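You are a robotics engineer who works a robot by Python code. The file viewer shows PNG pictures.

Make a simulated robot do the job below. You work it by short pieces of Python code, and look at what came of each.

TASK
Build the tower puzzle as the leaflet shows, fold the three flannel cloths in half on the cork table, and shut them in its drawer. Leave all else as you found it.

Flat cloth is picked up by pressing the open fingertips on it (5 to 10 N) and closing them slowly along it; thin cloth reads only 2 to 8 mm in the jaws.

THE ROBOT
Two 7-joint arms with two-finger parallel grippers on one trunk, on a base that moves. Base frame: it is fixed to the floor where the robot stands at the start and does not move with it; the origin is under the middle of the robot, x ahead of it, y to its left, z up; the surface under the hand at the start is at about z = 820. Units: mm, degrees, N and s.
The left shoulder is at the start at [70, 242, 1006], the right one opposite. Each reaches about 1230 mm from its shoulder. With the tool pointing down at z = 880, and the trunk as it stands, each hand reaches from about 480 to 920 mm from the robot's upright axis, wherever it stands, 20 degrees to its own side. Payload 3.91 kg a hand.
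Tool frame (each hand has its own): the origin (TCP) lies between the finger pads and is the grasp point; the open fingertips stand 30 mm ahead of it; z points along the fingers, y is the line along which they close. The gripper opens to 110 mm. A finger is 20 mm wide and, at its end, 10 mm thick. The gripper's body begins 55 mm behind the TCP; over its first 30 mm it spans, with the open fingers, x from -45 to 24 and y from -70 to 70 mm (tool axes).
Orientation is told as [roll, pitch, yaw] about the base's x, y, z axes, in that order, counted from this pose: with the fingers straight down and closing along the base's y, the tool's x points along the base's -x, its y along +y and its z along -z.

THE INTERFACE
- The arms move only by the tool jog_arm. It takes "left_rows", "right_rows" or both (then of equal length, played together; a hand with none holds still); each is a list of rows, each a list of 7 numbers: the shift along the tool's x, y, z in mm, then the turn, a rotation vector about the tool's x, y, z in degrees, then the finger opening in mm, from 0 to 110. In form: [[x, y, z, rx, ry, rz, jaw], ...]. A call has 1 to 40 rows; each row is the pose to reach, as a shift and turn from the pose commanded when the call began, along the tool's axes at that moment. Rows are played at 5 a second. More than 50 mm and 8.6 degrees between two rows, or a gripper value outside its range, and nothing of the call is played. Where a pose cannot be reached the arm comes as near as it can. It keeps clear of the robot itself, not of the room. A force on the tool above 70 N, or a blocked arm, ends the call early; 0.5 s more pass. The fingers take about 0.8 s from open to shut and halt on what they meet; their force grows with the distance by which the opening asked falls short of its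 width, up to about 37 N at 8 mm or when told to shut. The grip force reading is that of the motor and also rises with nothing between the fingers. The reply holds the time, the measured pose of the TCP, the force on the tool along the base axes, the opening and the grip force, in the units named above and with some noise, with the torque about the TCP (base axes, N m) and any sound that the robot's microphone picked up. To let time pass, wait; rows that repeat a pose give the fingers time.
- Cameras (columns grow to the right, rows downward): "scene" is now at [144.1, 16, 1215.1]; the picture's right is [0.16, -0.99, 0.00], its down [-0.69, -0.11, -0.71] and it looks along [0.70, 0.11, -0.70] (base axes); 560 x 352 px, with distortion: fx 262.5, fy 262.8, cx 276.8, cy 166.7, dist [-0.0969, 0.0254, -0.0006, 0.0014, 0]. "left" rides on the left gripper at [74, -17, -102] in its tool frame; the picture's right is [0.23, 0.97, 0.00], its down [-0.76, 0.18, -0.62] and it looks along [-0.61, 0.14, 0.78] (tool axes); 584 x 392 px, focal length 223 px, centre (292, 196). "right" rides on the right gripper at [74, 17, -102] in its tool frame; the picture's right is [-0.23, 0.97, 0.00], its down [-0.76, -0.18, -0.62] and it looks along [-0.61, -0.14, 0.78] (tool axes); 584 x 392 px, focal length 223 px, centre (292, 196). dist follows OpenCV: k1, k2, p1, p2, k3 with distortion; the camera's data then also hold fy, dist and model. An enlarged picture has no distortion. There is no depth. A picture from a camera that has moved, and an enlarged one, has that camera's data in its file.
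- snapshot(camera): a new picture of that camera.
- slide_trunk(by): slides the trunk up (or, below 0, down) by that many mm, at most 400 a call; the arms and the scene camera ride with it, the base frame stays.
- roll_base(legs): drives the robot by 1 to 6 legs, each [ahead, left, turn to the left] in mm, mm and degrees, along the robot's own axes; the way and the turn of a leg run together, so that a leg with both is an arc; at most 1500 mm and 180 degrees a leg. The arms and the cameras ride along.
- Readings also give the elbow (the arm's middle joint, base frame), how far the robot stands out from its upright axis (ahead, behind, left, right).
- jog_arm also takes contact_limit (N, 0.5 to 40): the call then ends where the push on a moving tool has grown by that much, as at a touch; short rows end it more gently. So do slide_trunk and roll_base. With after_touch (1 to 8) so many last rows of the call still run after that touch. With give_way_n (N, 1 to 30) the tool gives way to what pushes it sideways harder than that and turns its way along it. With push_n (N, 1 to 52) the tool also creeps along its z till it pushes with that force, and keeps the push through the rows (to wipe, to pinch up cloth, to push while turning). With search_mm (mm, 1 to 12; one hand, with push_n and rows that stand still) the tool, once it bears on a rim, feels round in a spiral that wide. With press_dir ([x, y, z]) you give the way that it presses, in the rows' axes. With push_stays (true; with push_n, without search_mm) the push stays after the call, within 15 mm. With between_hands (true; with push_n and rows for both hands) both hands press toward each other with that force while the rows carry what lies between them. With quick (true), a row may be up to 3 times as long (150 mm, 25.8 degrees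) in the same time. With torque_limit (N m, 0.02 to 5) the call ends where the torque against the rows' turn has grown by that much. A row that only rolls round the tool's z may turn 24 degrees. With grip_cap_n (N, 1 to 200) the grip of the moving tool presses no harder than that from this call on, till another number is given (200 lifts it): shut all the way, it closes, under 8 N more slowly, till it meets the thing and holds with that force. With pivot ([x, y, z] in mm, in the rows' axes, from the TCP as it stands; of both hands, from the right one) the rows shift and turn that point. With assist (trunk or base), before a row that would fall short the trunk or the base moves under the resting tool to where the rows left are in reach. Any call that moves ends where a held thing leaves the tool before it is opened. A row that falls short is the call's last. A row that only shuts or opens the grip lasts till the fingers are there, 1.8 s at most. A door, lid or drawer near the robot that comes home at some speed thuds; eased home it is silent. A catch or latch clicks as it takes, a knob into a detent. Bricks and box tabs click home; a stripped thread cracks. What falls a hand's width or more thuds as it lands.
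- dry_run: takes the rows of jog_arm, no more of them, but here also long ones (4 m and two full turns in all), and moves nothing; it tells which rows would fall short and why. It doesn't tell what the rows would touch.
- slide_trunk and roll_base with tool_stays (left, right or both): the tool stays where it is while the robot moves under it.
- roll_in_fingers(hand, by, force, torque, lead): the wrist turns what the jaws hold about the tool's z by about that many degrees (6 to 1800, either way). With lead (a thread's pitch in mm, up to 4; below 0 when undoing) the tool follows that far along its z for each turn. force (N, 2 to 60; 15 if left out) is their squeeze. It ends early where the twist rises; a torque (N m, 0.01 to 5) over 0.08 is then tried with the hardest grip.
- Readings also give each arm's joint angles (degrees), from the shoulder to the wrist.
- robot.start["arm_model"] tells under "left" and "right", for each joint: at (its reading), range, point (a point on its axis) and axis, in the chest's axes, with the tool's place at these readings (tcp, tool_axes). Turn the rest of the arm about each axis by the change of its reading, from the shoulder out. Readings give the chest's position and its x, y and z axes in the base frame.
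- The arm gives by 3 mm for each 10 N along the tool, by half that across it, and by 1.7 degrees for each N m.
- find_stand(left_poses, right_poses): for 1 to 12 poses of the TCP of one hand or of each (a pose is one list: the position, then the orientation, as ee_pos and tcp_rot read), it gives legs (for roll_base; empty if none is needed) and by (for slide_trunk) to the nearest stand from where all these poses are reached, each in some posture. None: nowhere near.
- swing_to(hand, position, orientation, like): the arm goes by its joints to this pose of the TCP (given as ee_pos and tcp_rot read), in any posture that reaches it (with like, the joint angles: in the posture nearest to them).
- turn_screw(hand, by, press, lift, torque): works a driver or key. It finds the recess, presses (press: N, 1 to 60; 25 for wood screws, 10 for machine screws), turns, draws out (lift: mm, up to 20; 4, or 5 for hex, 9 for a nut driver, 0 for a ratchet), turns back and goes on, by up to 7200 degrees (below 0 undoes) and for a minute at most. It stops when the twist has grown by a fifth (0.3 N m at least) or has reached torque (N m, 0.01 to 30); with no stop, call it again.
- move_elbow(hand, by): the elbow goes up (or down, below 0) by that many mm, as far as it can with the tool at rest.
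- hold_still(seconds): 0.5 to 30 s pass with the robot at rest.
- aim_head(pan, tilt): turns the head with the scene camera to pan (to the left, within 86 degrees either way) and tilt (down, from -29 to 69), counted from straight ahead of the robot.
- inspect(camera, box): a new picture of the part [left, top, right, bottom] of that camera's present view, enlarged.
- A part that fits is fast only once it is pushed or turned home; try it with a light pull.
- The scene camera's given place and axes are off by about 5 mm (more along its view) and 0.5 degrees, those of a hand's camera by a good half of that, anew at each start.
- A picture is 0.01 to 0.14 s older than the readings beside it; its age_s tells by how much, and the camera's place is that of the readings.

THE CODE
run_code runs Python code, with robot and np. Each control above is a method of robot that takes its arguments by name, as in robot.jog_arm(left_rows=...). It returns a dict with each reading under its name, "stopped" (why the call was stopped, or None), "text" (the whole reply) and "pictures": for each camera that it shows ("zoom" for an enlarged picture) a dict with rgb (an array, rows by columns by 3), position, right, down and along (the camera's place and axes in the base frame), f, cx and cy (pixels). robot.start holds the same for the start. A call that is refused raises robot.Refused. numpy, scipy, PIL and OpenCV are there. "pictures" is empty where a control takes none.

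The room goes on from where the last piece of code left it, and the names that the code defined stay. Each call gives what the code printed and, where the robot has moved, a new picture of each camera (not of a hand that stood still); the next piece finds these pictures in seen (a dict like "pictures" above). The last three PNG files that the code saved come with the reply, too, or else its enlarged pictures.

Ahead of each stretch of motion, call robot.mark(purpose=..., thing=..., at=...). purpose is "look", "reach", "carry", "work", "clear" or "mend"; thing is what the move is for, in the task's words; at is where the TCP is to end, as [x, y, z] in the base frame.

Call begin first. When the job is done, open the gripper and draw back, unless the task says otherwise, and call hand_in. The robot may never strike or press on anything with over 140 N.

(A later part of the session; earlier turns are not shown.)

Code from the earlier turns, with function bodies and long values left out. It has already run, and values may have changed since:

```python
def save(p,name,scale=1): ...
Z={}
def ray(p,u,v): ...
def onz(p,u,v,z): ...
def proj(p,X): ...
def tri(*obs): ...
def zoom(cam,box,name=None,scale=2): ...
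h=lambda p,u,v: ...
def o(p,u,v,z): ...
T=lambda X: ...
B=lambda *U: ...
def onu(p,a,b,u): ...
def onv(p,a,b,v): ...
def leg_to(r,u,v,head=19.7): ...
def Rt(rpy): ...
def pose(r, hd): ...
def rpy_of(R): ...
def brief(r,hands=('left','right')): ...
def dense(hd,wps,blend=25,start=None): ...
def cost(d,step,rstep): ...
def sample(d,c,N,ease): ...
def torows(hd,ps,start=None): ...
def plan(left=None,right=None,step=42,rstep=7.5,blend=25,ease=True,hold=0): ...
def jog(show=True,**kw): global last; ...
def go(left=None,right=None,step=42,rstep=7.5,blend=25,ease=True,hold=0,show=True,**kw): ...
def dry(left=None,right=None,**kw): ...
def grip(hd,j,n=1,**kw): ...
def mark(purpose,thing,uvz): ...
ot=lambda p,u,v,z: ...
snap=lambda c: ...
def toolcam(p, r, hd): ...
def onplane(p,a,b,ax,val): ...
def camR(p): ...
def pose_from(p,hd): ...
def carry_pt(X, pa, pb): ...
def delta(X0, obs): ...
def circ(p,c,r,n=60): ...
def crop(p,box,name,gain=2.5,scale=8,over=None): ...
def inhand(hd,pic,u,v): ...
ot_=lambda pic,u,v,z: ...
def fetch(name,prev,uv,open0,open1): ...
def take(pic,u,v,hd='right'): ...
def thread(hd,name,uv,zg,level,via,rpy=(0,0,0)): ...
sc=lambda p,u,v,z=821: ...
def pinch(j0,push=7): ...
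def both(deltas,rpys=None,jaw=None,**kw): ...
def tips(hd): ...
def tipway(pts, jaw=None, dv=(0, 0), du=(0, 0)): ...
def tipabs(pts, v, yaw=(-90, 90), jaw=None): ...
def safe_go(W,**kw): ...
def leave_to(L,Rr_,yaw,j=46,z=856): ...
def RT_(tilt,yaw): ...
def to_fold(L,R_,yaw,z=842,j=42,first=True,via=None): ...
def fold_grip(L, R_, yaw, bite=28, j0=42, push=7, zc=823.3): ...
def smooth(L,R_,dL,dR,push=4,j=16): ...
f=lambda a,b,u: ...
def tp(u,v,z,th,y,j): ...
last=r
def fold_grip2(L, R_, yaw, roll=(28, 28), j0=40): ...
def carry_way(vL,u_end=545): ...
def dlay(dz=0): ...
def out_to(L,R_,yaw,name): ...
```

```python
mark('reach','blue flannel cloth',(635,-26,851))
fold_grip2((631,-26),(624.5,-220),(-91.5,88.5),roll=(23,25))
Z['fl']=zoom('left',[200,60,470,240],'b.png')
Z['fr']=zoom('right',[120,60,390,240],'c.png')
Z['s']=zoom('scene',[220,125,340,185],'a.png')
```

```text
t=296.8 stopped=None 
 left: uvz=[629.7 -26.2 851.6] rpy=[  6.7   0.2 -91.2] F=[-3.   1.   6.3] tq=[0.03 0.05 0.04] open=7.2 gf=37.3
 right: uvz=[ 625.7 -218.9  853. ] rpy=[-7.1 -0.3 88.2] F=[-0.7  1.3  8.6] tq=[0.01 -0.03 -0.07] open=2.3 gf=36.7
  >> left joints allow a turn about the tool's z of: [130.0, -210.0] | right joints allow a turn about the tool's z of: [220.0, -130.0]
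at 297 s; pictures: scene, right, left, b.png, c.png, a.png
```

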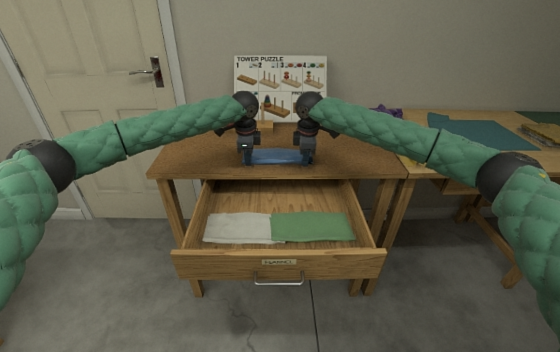

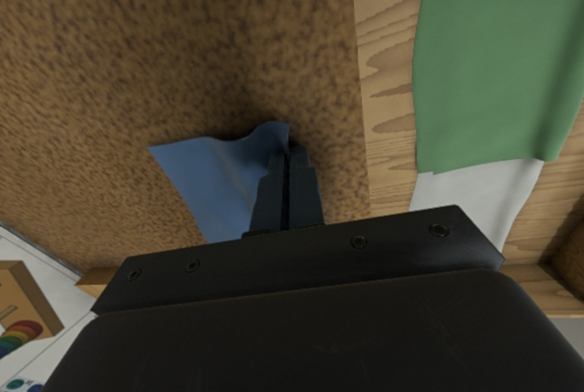

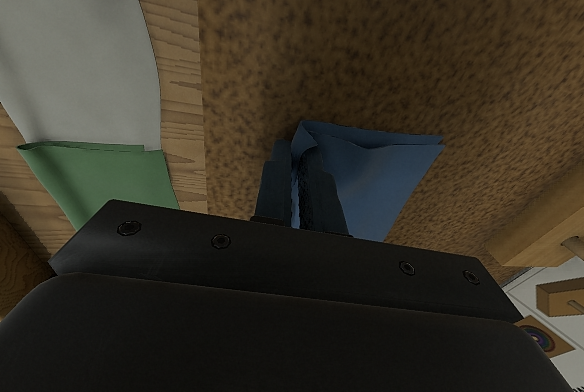

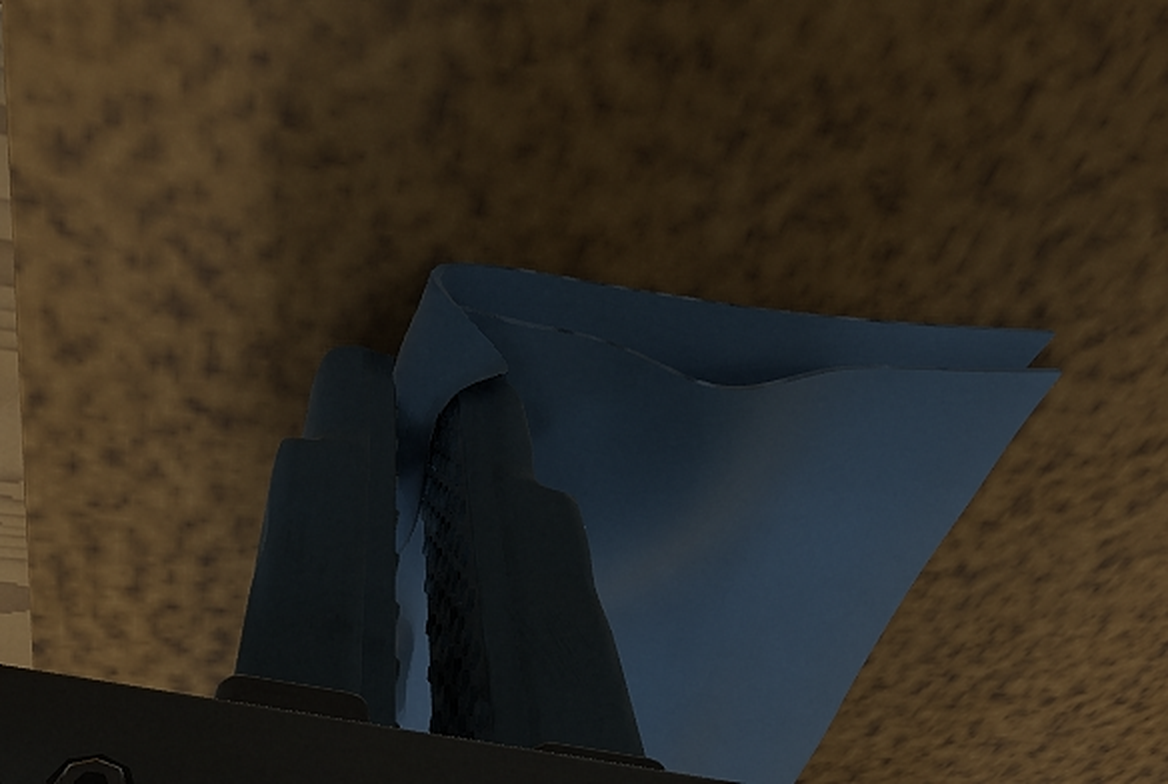

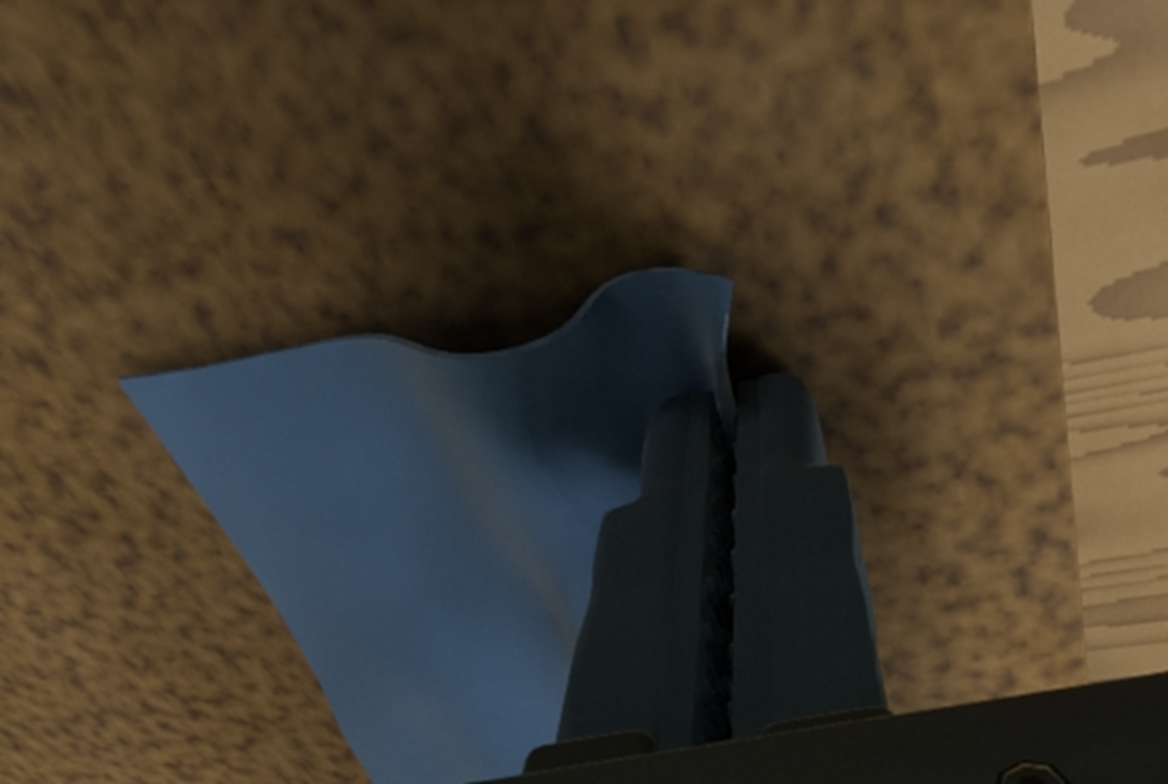

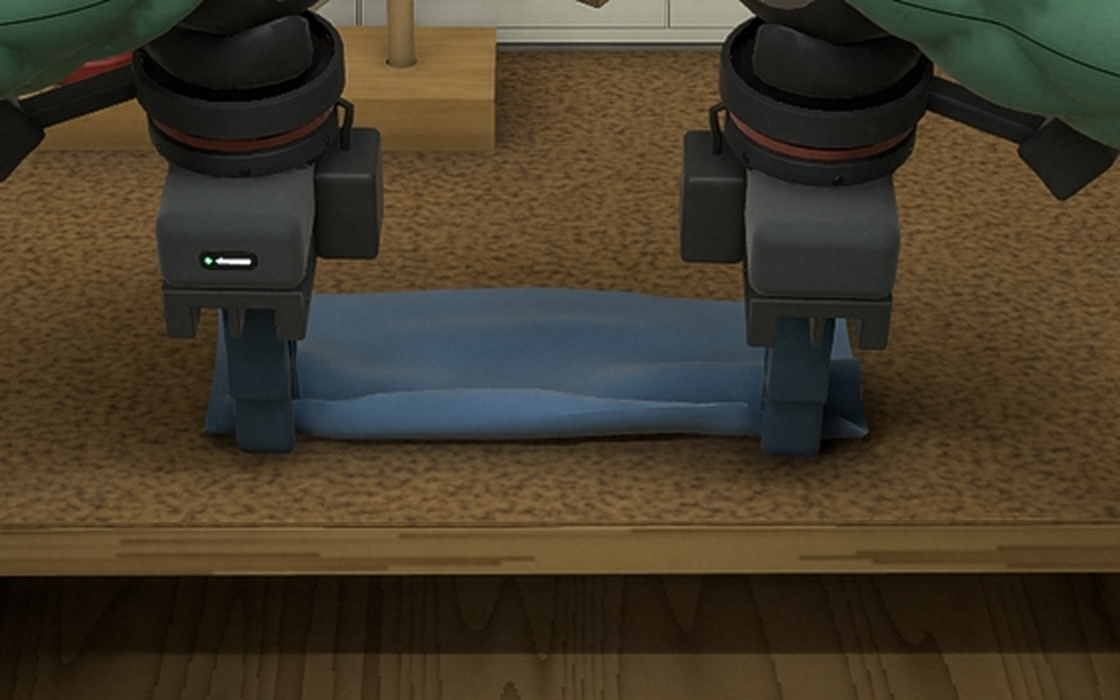

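```python
Z['fr']=zoom('right',[240,110,340,180],'c.png')
Z['s']=zoom('scene',[285,145,325,172],'a.png')
print(last['text'][:1500])
```

```text
t: 296.8
left_ee_pos: [601.7, 187.6, 851.6]
left_tcp_rot: [6.7, 0.2, -71.5]
left_wrist_force: [-3.2, -0.1, 6.3]
left_wrist_torque: [0.01, 0.06, 0.04]
left_opening: 7.2
left_gripper_force: 37.3
left_joint angles: [84.1, 29.3, -85.3, 84.2, 78.8, -87.2, -36.9]
left_elbow: [139.0, 429.0, 1042.0]
right_ee_pos: [662.9, 4.8, 853.0]
right_tcp_rot: [-7.1, -0.3, 107.9]
right_wrist_force: [-1.1, 1.0, 8.6]
right_wrist_torque: [0.02, -0.02, -0.07]
right_opening: 2.3
right_gripper_force: 36.7
right_joint angles: [81.0, 30.6, -80.5, 85.7, 75.7, -89.7, -33.9]
right_elbow: [460.0, -477.0, 1019.0]
left joints allow a turn about the tool's z of: [130.0, -210.0]
right joints allow a turn about the tool's z of: [220.0, -130.0]
trunk travel left (down, up): [-533.0, 407.0]
robot x, y, heading: [-223.9, -207.1, 19.9]
stands out: [960.0, 270.0, 560.0, 580.0]
chest position: [-212.2, -203.4, 1087.8]
chest axes: [[0.9398, 0.3415, -0.01], [-0.3415, 0.9399, -0.0001], [0.0094, 0.0035, 0.9999]]
head pan, tilt: [-0.1, 33.0]
at 297 s; pictures: c.png, a.png
```

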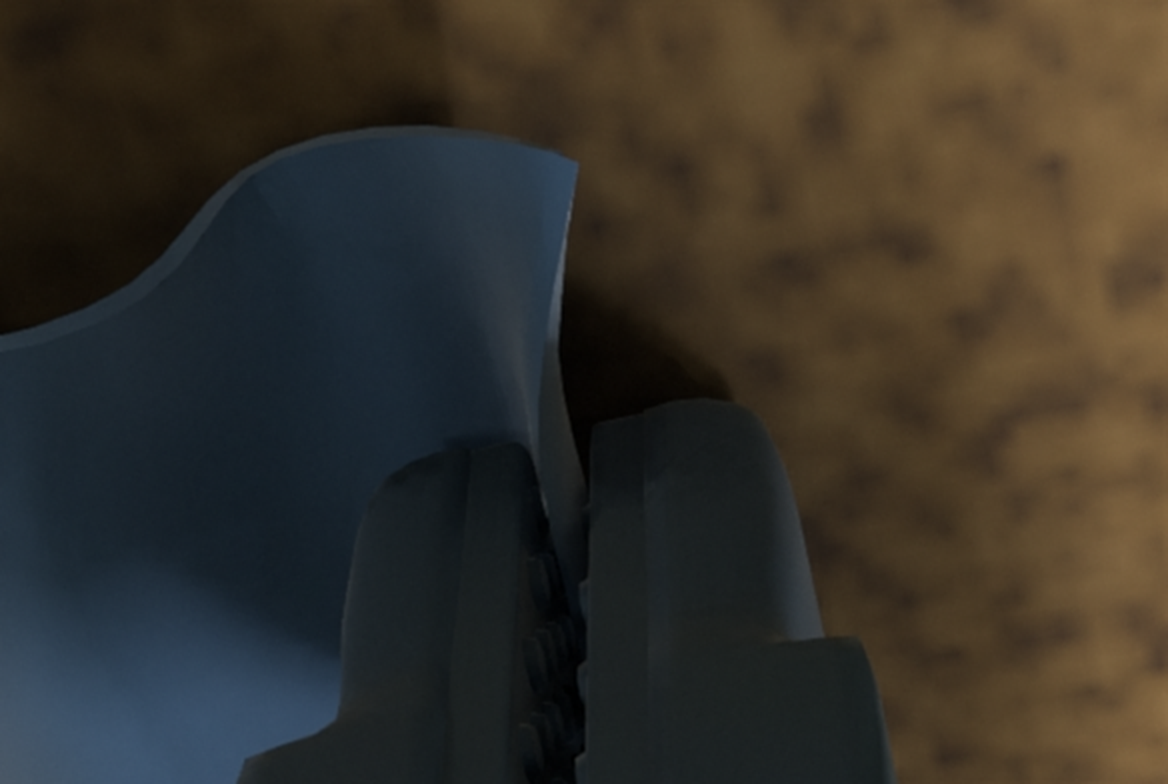

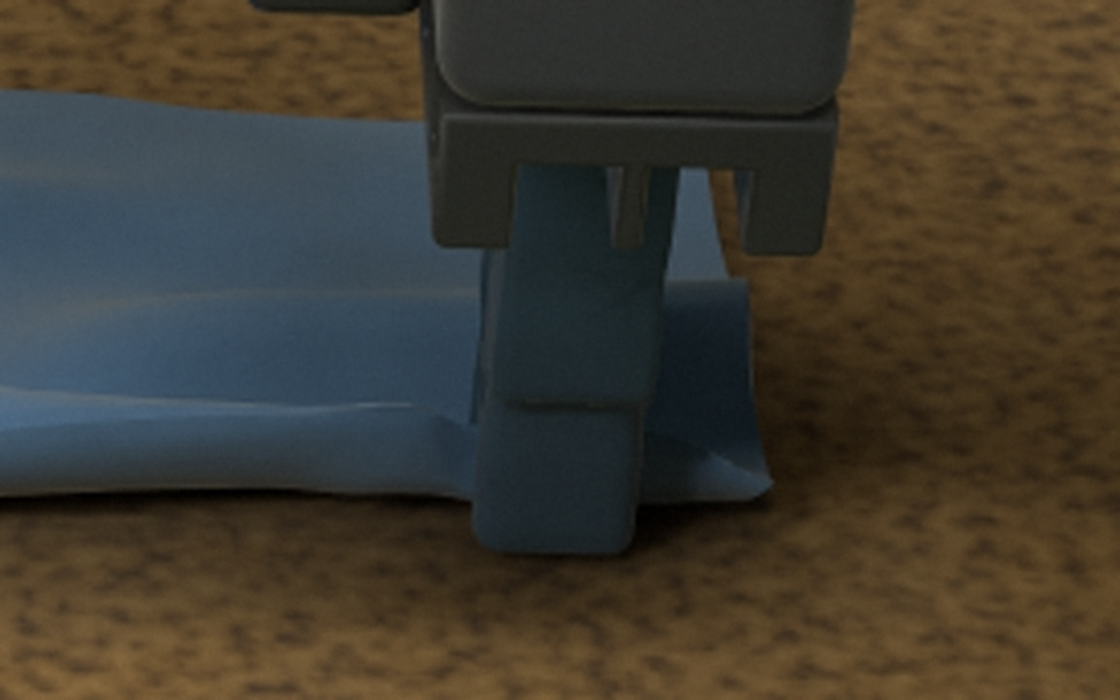

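```python
W,VV=carry_way(-26)
mark('carry','blue flannel cloth',(397,-26,760))
W1={}
for hd in W:
    t=tips(hd)[0]; y0=rpy_of(pose(last,hd)[1])[2]
    W1[hd]=[W[hd][0],tp(t[0]+4,t[1],856,4,y0,0)]
safe_go(W1,step=14,blend=10)
Z['fr']=zoom('right',[120,60,390,240],'c.png')
Z['s']=zoom('scene',[220,115,340,185],'a.png')
```

```text
t=297.8 stopped=None 
 left: uvz=[635.3 -25.9 883.1] rpy=[  4.3   0.  -91.3] F=[ 0.5 -0.9 -0.5] tq=[-0.11 0.04 0.00] open=2.6 gf=37.1
 right: uvz=[ 631.5 -219.6  882.6] rpy=[-3.8 -0.1 88.1] F=[ 0.5  1.9 -0.1] tq=[0.01 0.02 -0.02] open=2.3 gf=36.5
  >> left joints allow a turn about the tool's z of: [130.0, -210.0] | right joints allow a turn about the tool's z of: [220.0, -130.0]
at 298 s; pictures: scene, right, left, c.png, a.png
```

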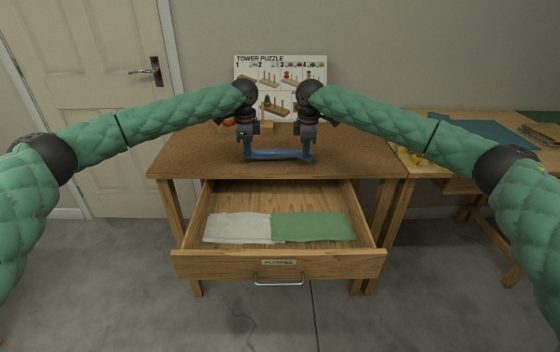

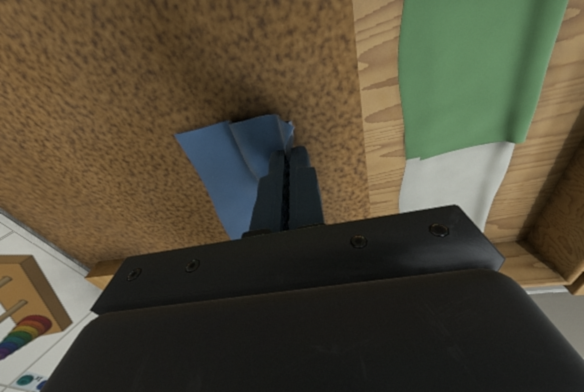

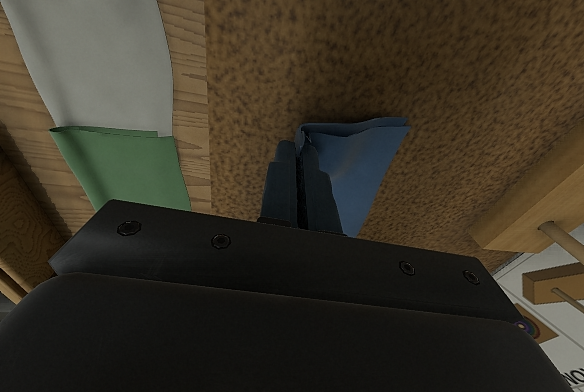

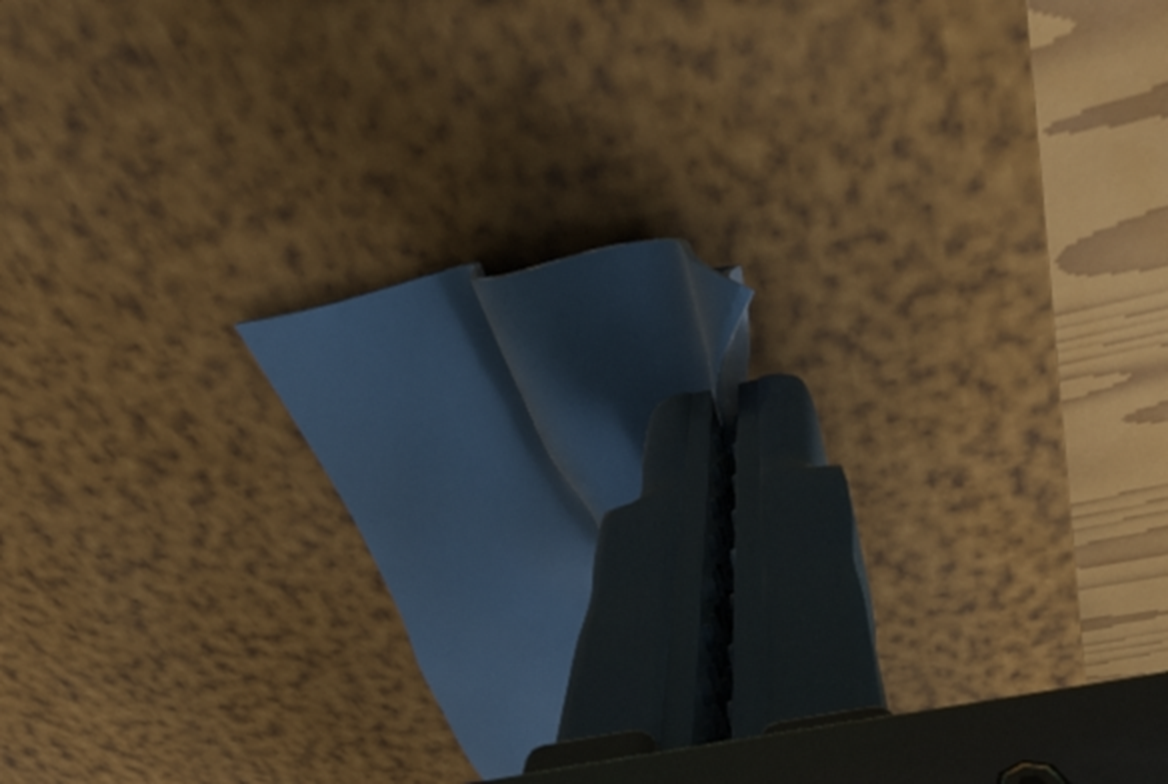

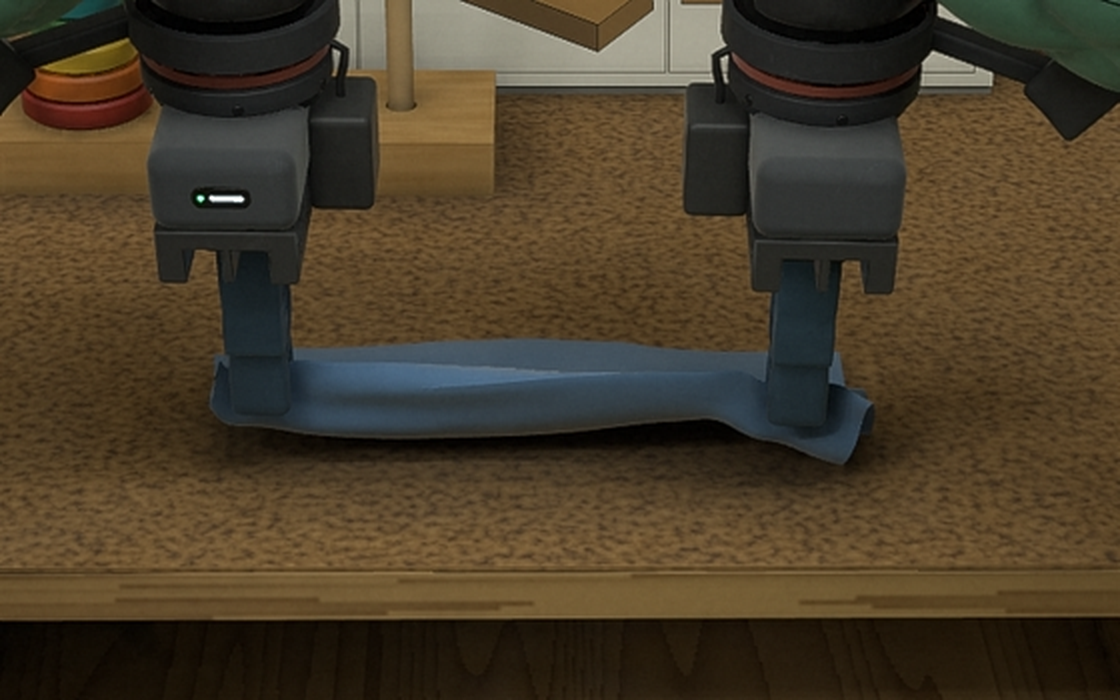

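```python
W2={hd:W[hd][1:] for hd in W}
safe_go(W2,step=22,blend=30)
Z['fl']=zoom('left',[200,60,470,240],'b.png')
Z['fr']=zoom('right',[150,60,420,240],'c.png')
Z['s']=zoom('scene',[200,120,360,220],'a.png')
```

```text
t=300.9 stopped=None 
 left: uvz=[545.8 -26.  909.9] rpy=[ -0.4   0.1 -90.2] F=[ 0.3 -1.2 -0.4] tq=[0.02 0.00 0.01] open=2.6 gf=37.1
 right: uvz=[ 545.  -218.9  910. ] rpy=[-0.1 -0.1 90.2] F=[0.4 0.8 0.2] tq=[0.02 0.02 -0.03] open=2.3 gf=37.7
  >> left joints allow a turn about the tool's z of: [140.0, -200.0] | right joints allow a turn about the tool's z of: [200.0, -140.0]
at 302 s; pictures: scene, right, left, b.png, c.png, a.png
```

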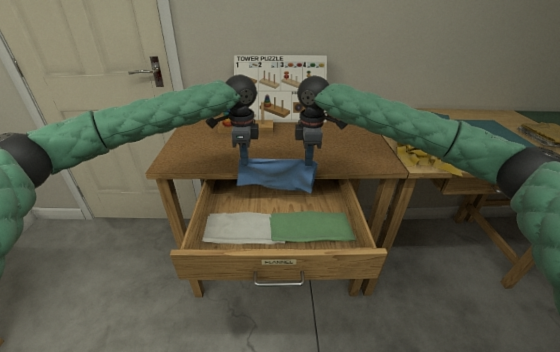

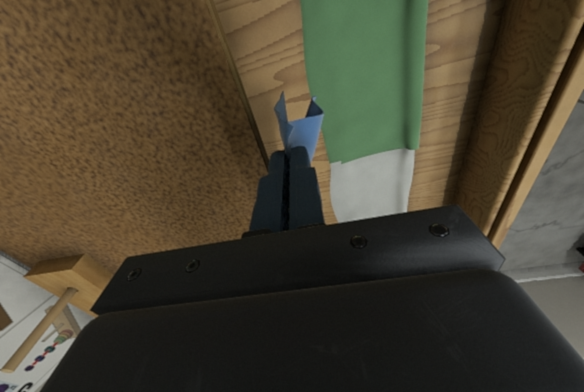

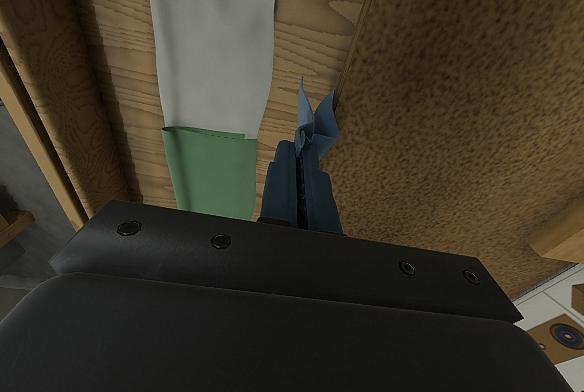

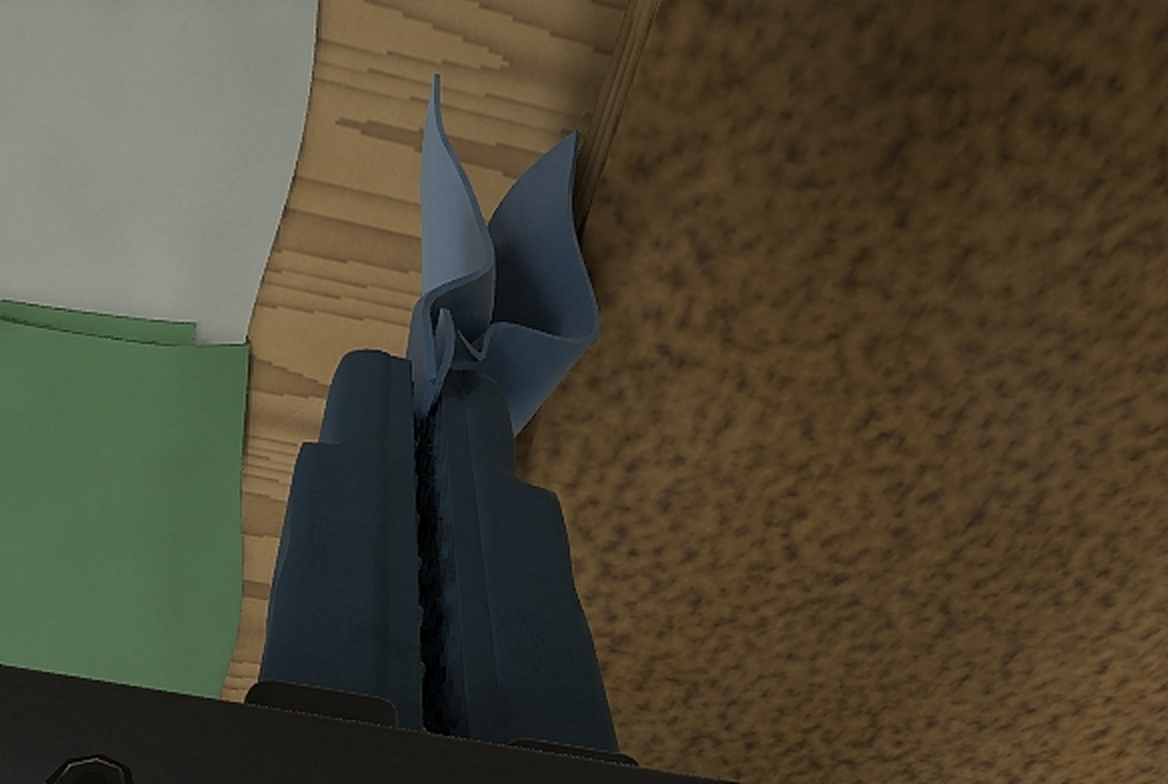

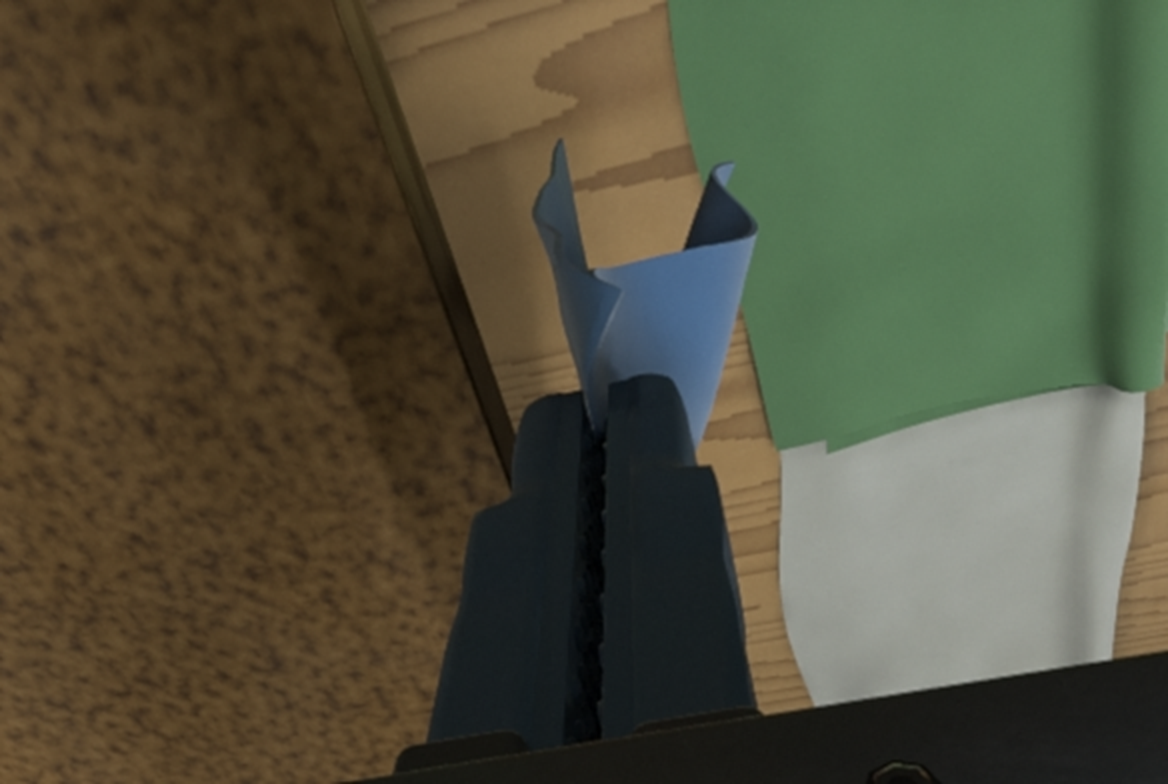

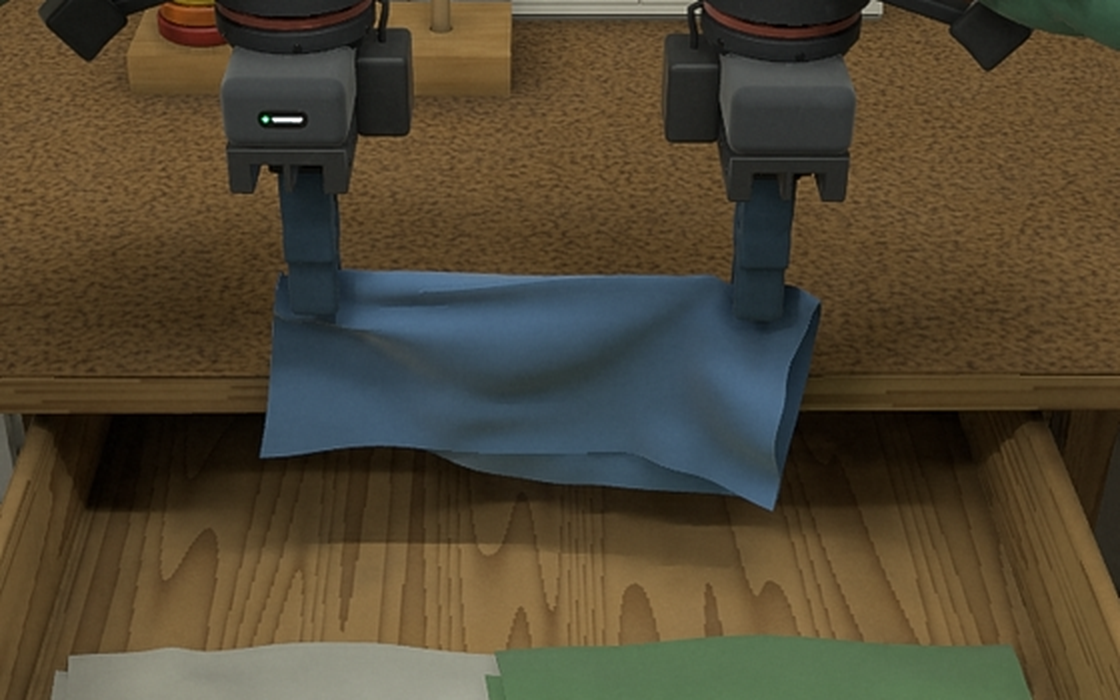

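```python
def tri2(*obs):
    X,e=tri(*[(Z[k],U/2,V/2) for k,U,V in obs]); return T(X).round(1),np.round(e,1)
print('near left',tri2(('s',261,457),('fl',437,75)))
print('near right',tri2(('s',773,509),('fr',733,165)))
for k,U,V in (('fl',437,75),('fl',577,131),('fr',733,165),('fr',560,140)):
    print(k,U,V,[ot(k,U,V,z).round(0) for z in (760,770,780,790)])
```

```text
near left (array([544. ,  11.3, 797.9]), array([0., 0.]))
near right (array([ 516.7, -226.2,  788.8]), array([2.3, 2.3]))
fl 437 75 [array([547.,   5., 760.]), array([546.,   7., 770.]), array([545.,   8., 780.]), array([545.,  10., 790.])]
fl 577 131 [array([583.,   1., 760.]), array([581.,   3., 770.]), array([578.,   4., 780.]), array([576.,   6., 790.])]
fr 733 165 [array([ 514., -220.,  760.]), array([ 515., -223.,  770.]), array([ 515., -226.,  780.]), array([ 516., -229.,  790.])]
fr 560 140 [array([ 555., -235.,  760.]), array([ 554., -238.,  770.]), array([ 553., -240.,  780.]), array([ 551., -242.,  790.])]
at 302 s; pictures: none, as the robot has not moved
```

```python
W=tipabs([(551,818,0),(545,803,1),(500,795,5),(465,778,8),(432,750,12),(408,728,14),(396,721,15)],VV)
safe_go(W,step=15,blend=10)
Z['fl']=zoom('left',[200,60,470,240],'b.png')
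Z['fr']=zoom('right',[120,60,390,240],'c.png')
Z['s']=zoom('scene',[190,185,370,275],'a.png')
```

```text
t=305.8 stopped=None 
 left: uvz=[388.4 -26.4 749.9] rpy=[ 15.1  -0.3 -89.6] F=[ 0.  -0.5 -0.2] tq=[-0.06 0.00 0.00] open=2.6 gf=37.0
 right: uvz=[ 387.9 -219.4  750.2] rpy=[-14.8   0.   90. ] F=[-0.   1.1  0. ] tq=[-0.00 -0.01 -0.01] open=2.3 gf=37.5
  >> left joints allow a turn about the tool's z of: [170.0, -210.0] | right joints allow a turn about the tool's z of: [210.0, -170.0]
at 306 s; pictures: scene, right, left, b.png, c.png, a.png
```

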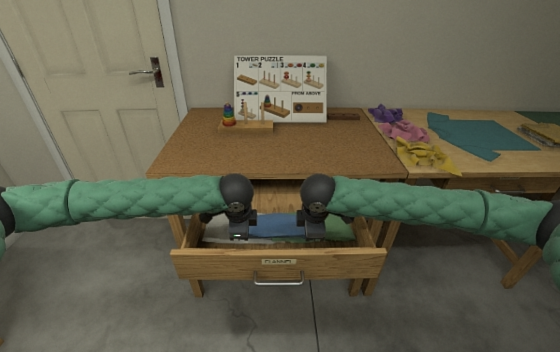

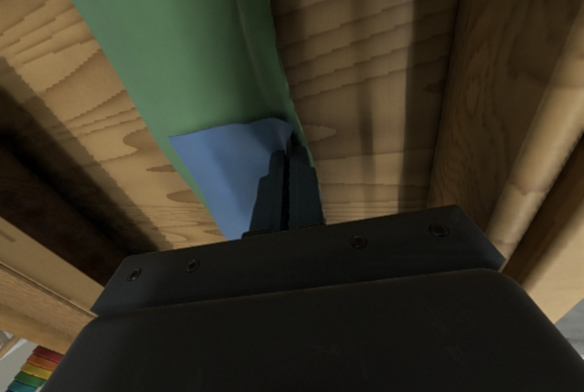

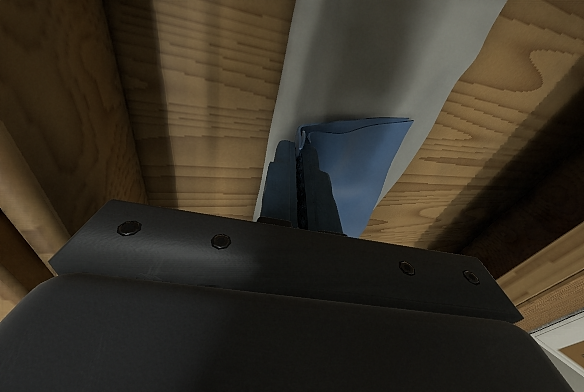

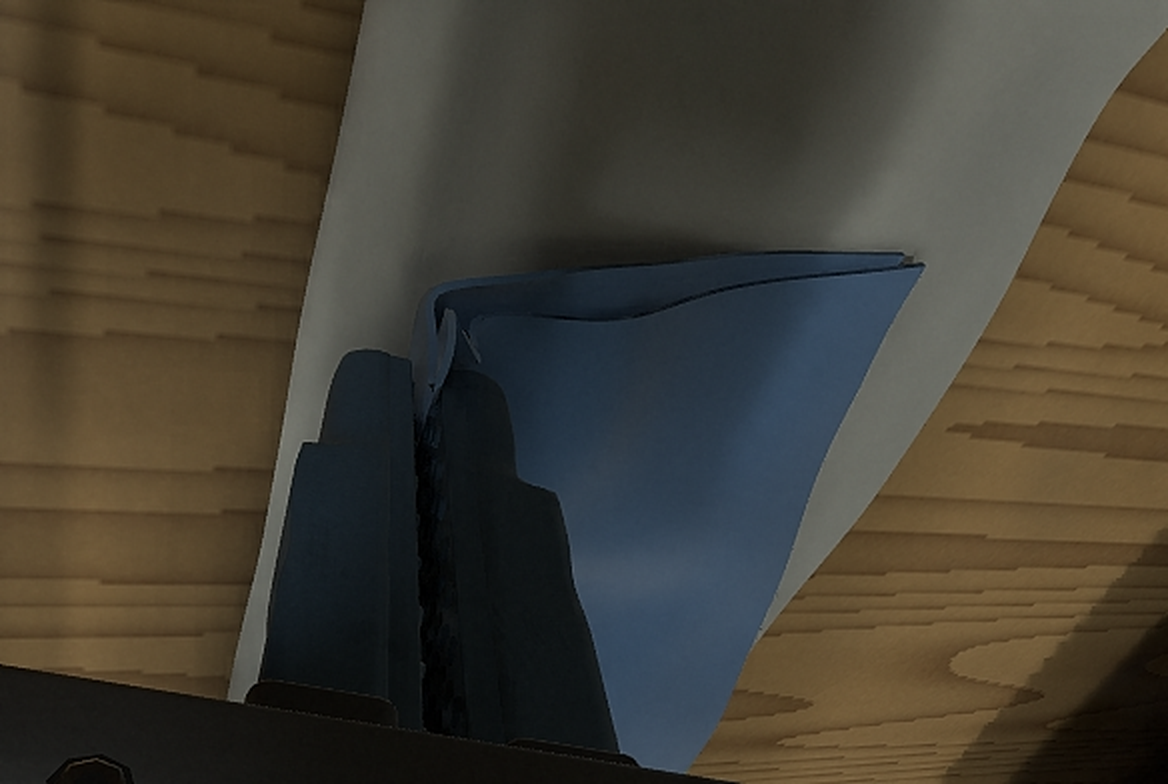

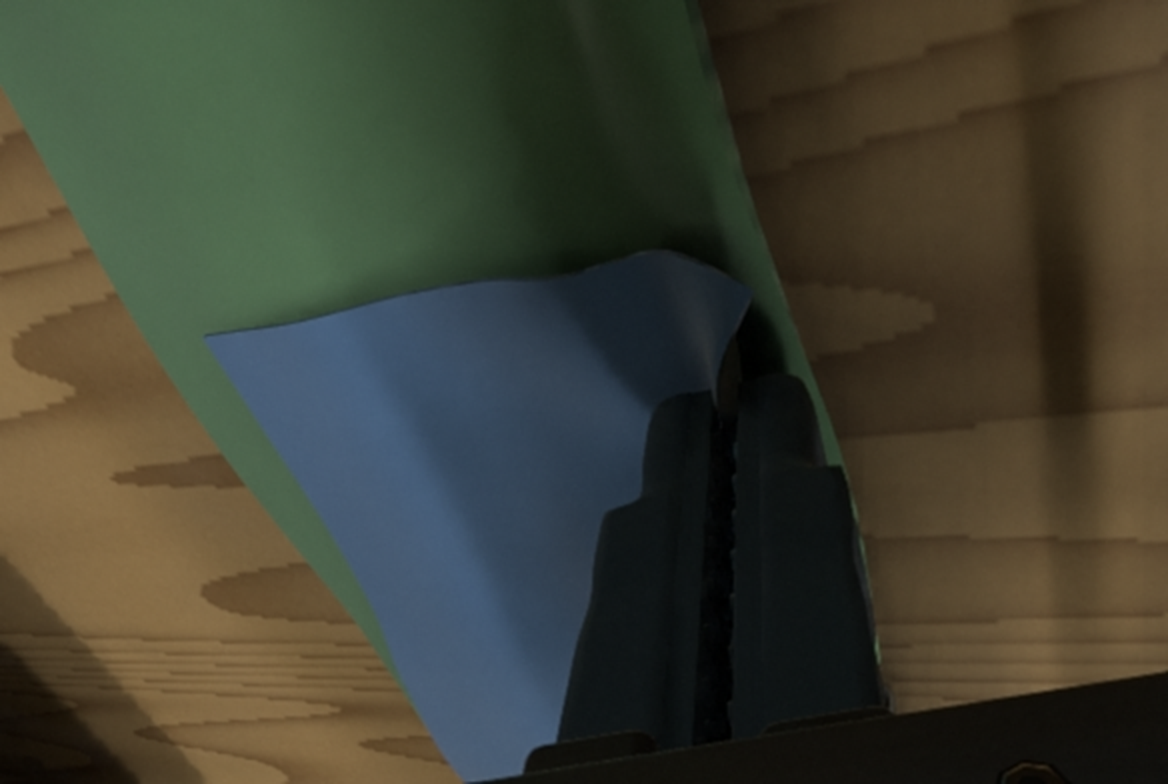

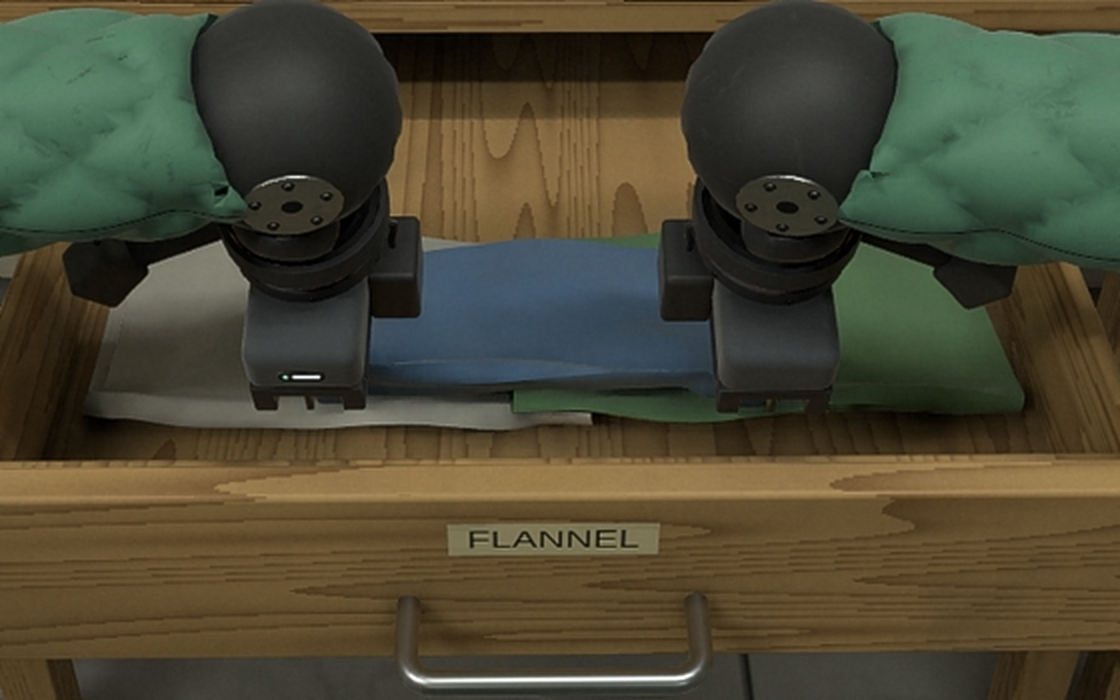

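```python
mark('clear','blue flannel cloth',(350,-26,870))
grip('both',26)
W={}
for hd,y,v in (('left',-90,-5),('right',90,-205)):
    p,Rr=pose(last,hd)
    W[hd]=[(p-45*Rr[:,2],Rr,28),((355,v,868),RT_(12,y),36)]
safe_go(W,step=32,blend=20)
Z['fl']=zoom('left',[230,20,500,200],'b.png')
Z['fr']=zoom('right',[100,20,370,200],'c.png')
Z['s']=zoom('scene',[190,185,370,275],'a.png')
```

```text
t=306.6 stopped=None 
 left: uvz=[388.3 -26.4 749.5] rpy=[ 15.   -0.3 -89.6] F=[-0.1  0.3 -0.2] tq=[-0.03 -0.03 0.01] open=25.5 gf=0.0
 right: uvz=[ 388.1 -219.7  749.7] rpy=[-14.7   0.   89.9] F=[-0.1  0.  -0.2] tq=[-0.01 -0.04 0.00] open=26.4 gf=0.1
  >> left joints allow a turn about the tool's z of: [170.0, -210.0] | right joints allow a turn about the tool's z of: [210.0, -170.0]
t=308.6 stopped=None 
 left: uvz=[354.7  -5.  868.8] rpy=[ 12.2   0.  -90.2] F=[ 0.4 -0.1 -0.2] tq=[0.02 0.03 0.02] open=36.5 gf=0.1
 right: uvz=[ 354.5 -203.9  868.3] rpy=[-12.4   0.2  90. ] F=[-0.1 -0.1 -0.2] tq=[-0.00 -0.04 0.01] open=36.2 gf=0.1
  >> left joints allow a turn about the tool's z of: [160.0, -190.0] | right joints allow a turn about the tool's z of: [190.0, -170.0]
at 309 s; pictures: scene, right, left, b.png, c.png, a.png
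```

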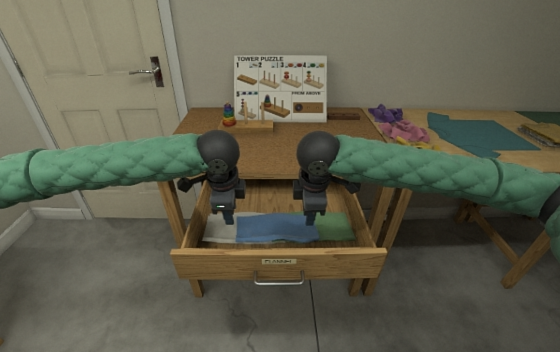

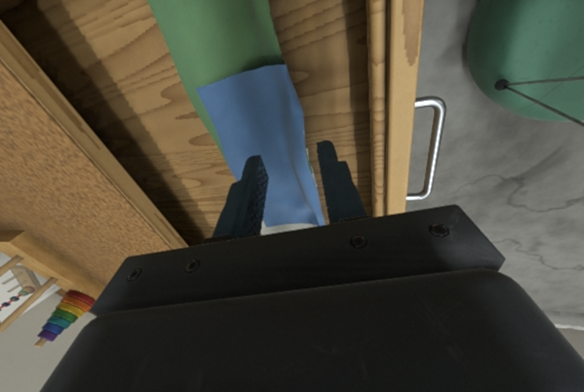

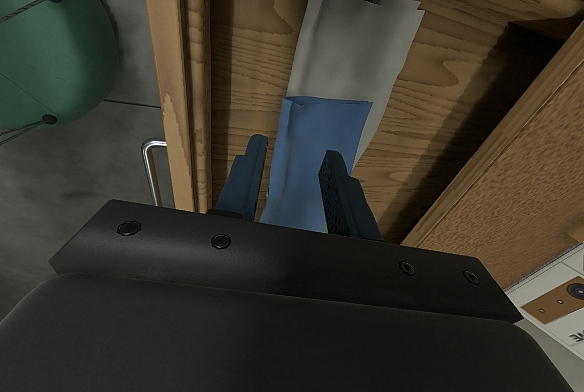

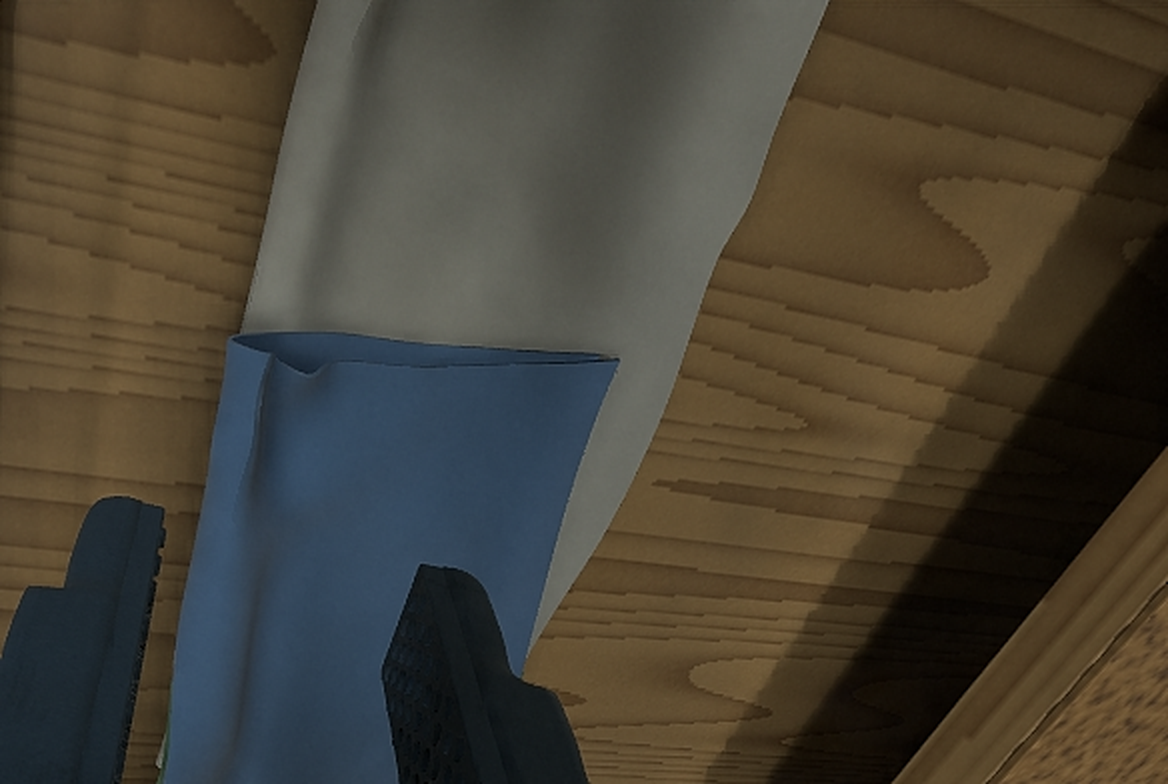

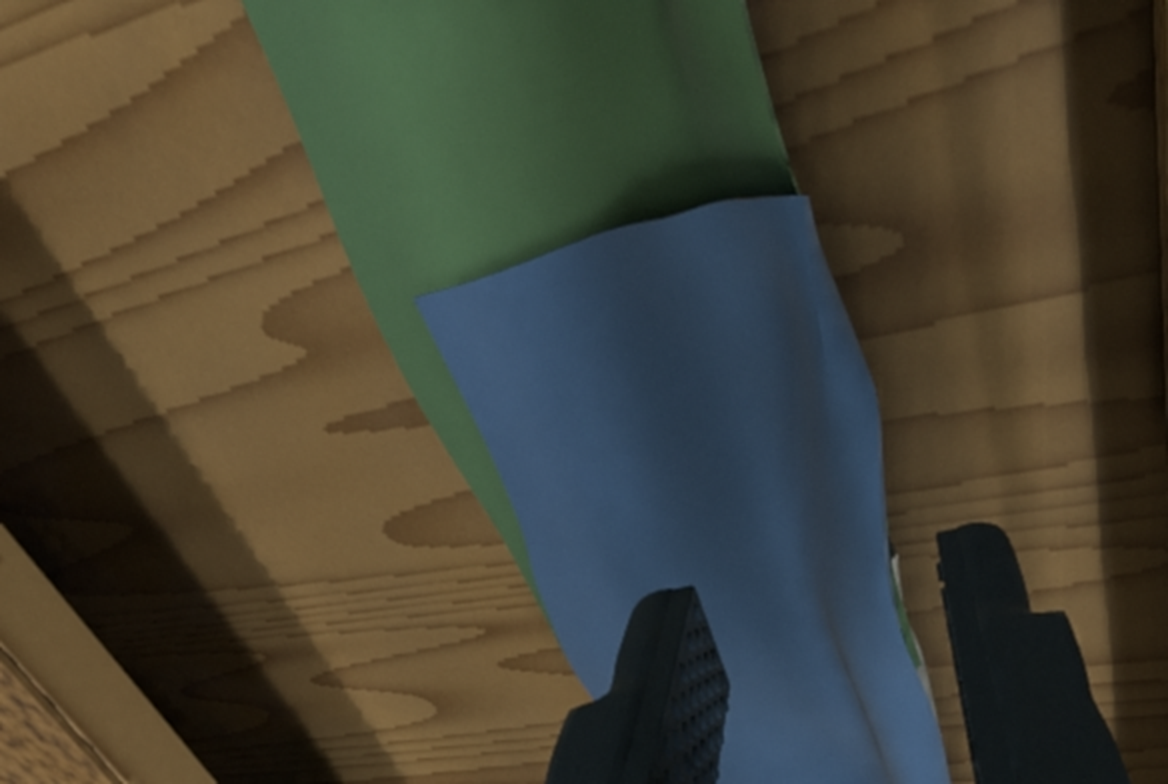

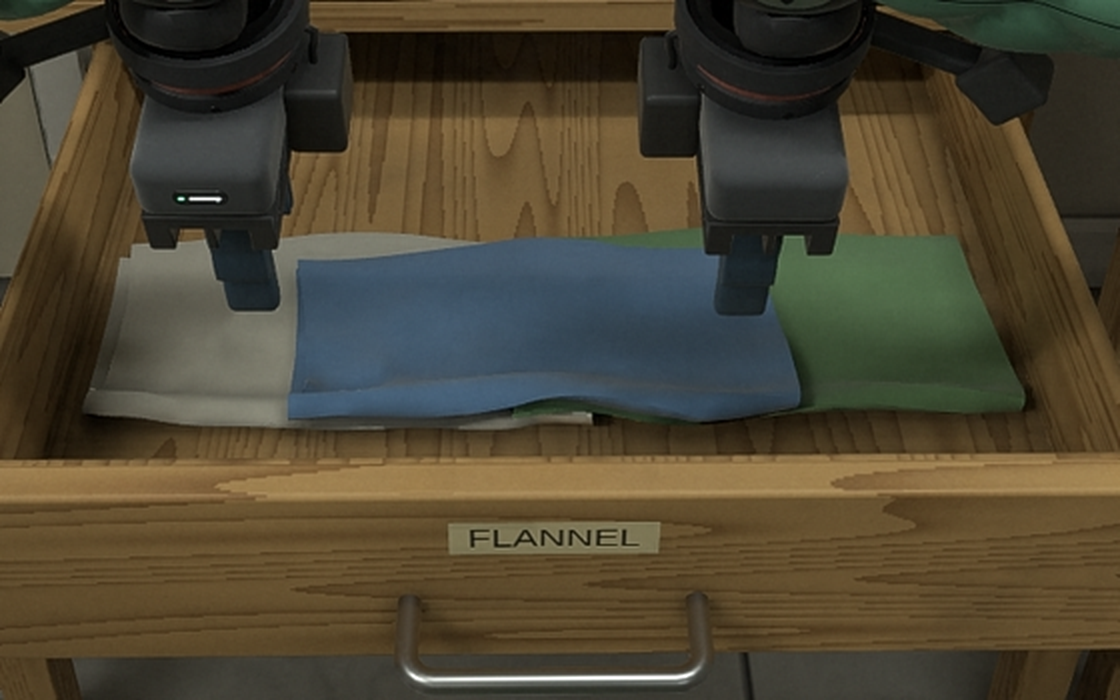

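```python
for U,V in [(298,261),(289,418),(560,238),(540,400),(765,250),(800,405),(700,420)]:
    print(sc('s',U,V,714).round(0))
print(ot('fl',230,338,716).round(0),ot('fl',619,360,710).round(0),ot('fr',416,298,710).round(0),ot('fr',808,197,720).round(0))
Z['l2']=zoom('left',[270,80,380,150],'b.png')
Z['l3']=zoom('left',[280,0,440,110],'c.png')
Z['s2']=zoom('scene',[225,205,330,255],'a.png')
print(last['text'][:900])
```

```text
[486.   6. 714.]
[381.  -3. 714.]
[ 504. -133.  714.]
[ 393. -123.  714.]
[ 495. -243.  714.]
[ 390. -247.  714.]
[ 381. -199.  714.]
[376.   1. 716.] [489.  12. 710.] [ 501. -239.  710.] [ 383. -243.  720.]
t: 308.6
left_ee_pos: [335.6, 114.9, 868.8]
left_tcp_rot: [12.2, 0.0, -70.5]
left_wrist_force: [0.4, 0.0, -0.2]
left_wrist_torque: [0.01, 0.04, 0.02]
left_opening: 36.5
left_gripper_force: 0.1
left_joint angles: [82.7, 45.2, -85.1, 127.1, 73.1, -90.9, -9.3]
left_elbow: [19.0, 519.0, 1039.0]
right_ee_pos: [402.5, -72.5, 868.3]
right_tcp_rot: [-12.4, 0.2, 109.7]
right_wrist_force: [-0.1, -0.1, -0.2]
right_wrist_torque: [0.01, -0.04, 0.01]
right_opening: 36.2
right_gripper_force: 0.1
right_joint angles: [78.2, 41.7, -80.2, 126.4, 71.1, -95.3, -7.5]
right_elbow: [435.0, -580.0, 1006.0]
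left joints allow a turn about the tool's z of: [160.0, -190.0]
right joints allow a turn about the tool's z of: [190.0, -170.0]
trunk travel left (down, up): [-533.0, 407.0]
robot x, y, heading: [-223.9, -207.1, 19.9]
stands out: [680.0, 270.0, 680.0, 660.0]
chest position: [-212.9, -203.6, 1086.4]
chest axes
at 309 s; pictures: b.png, c.png, a.png
```

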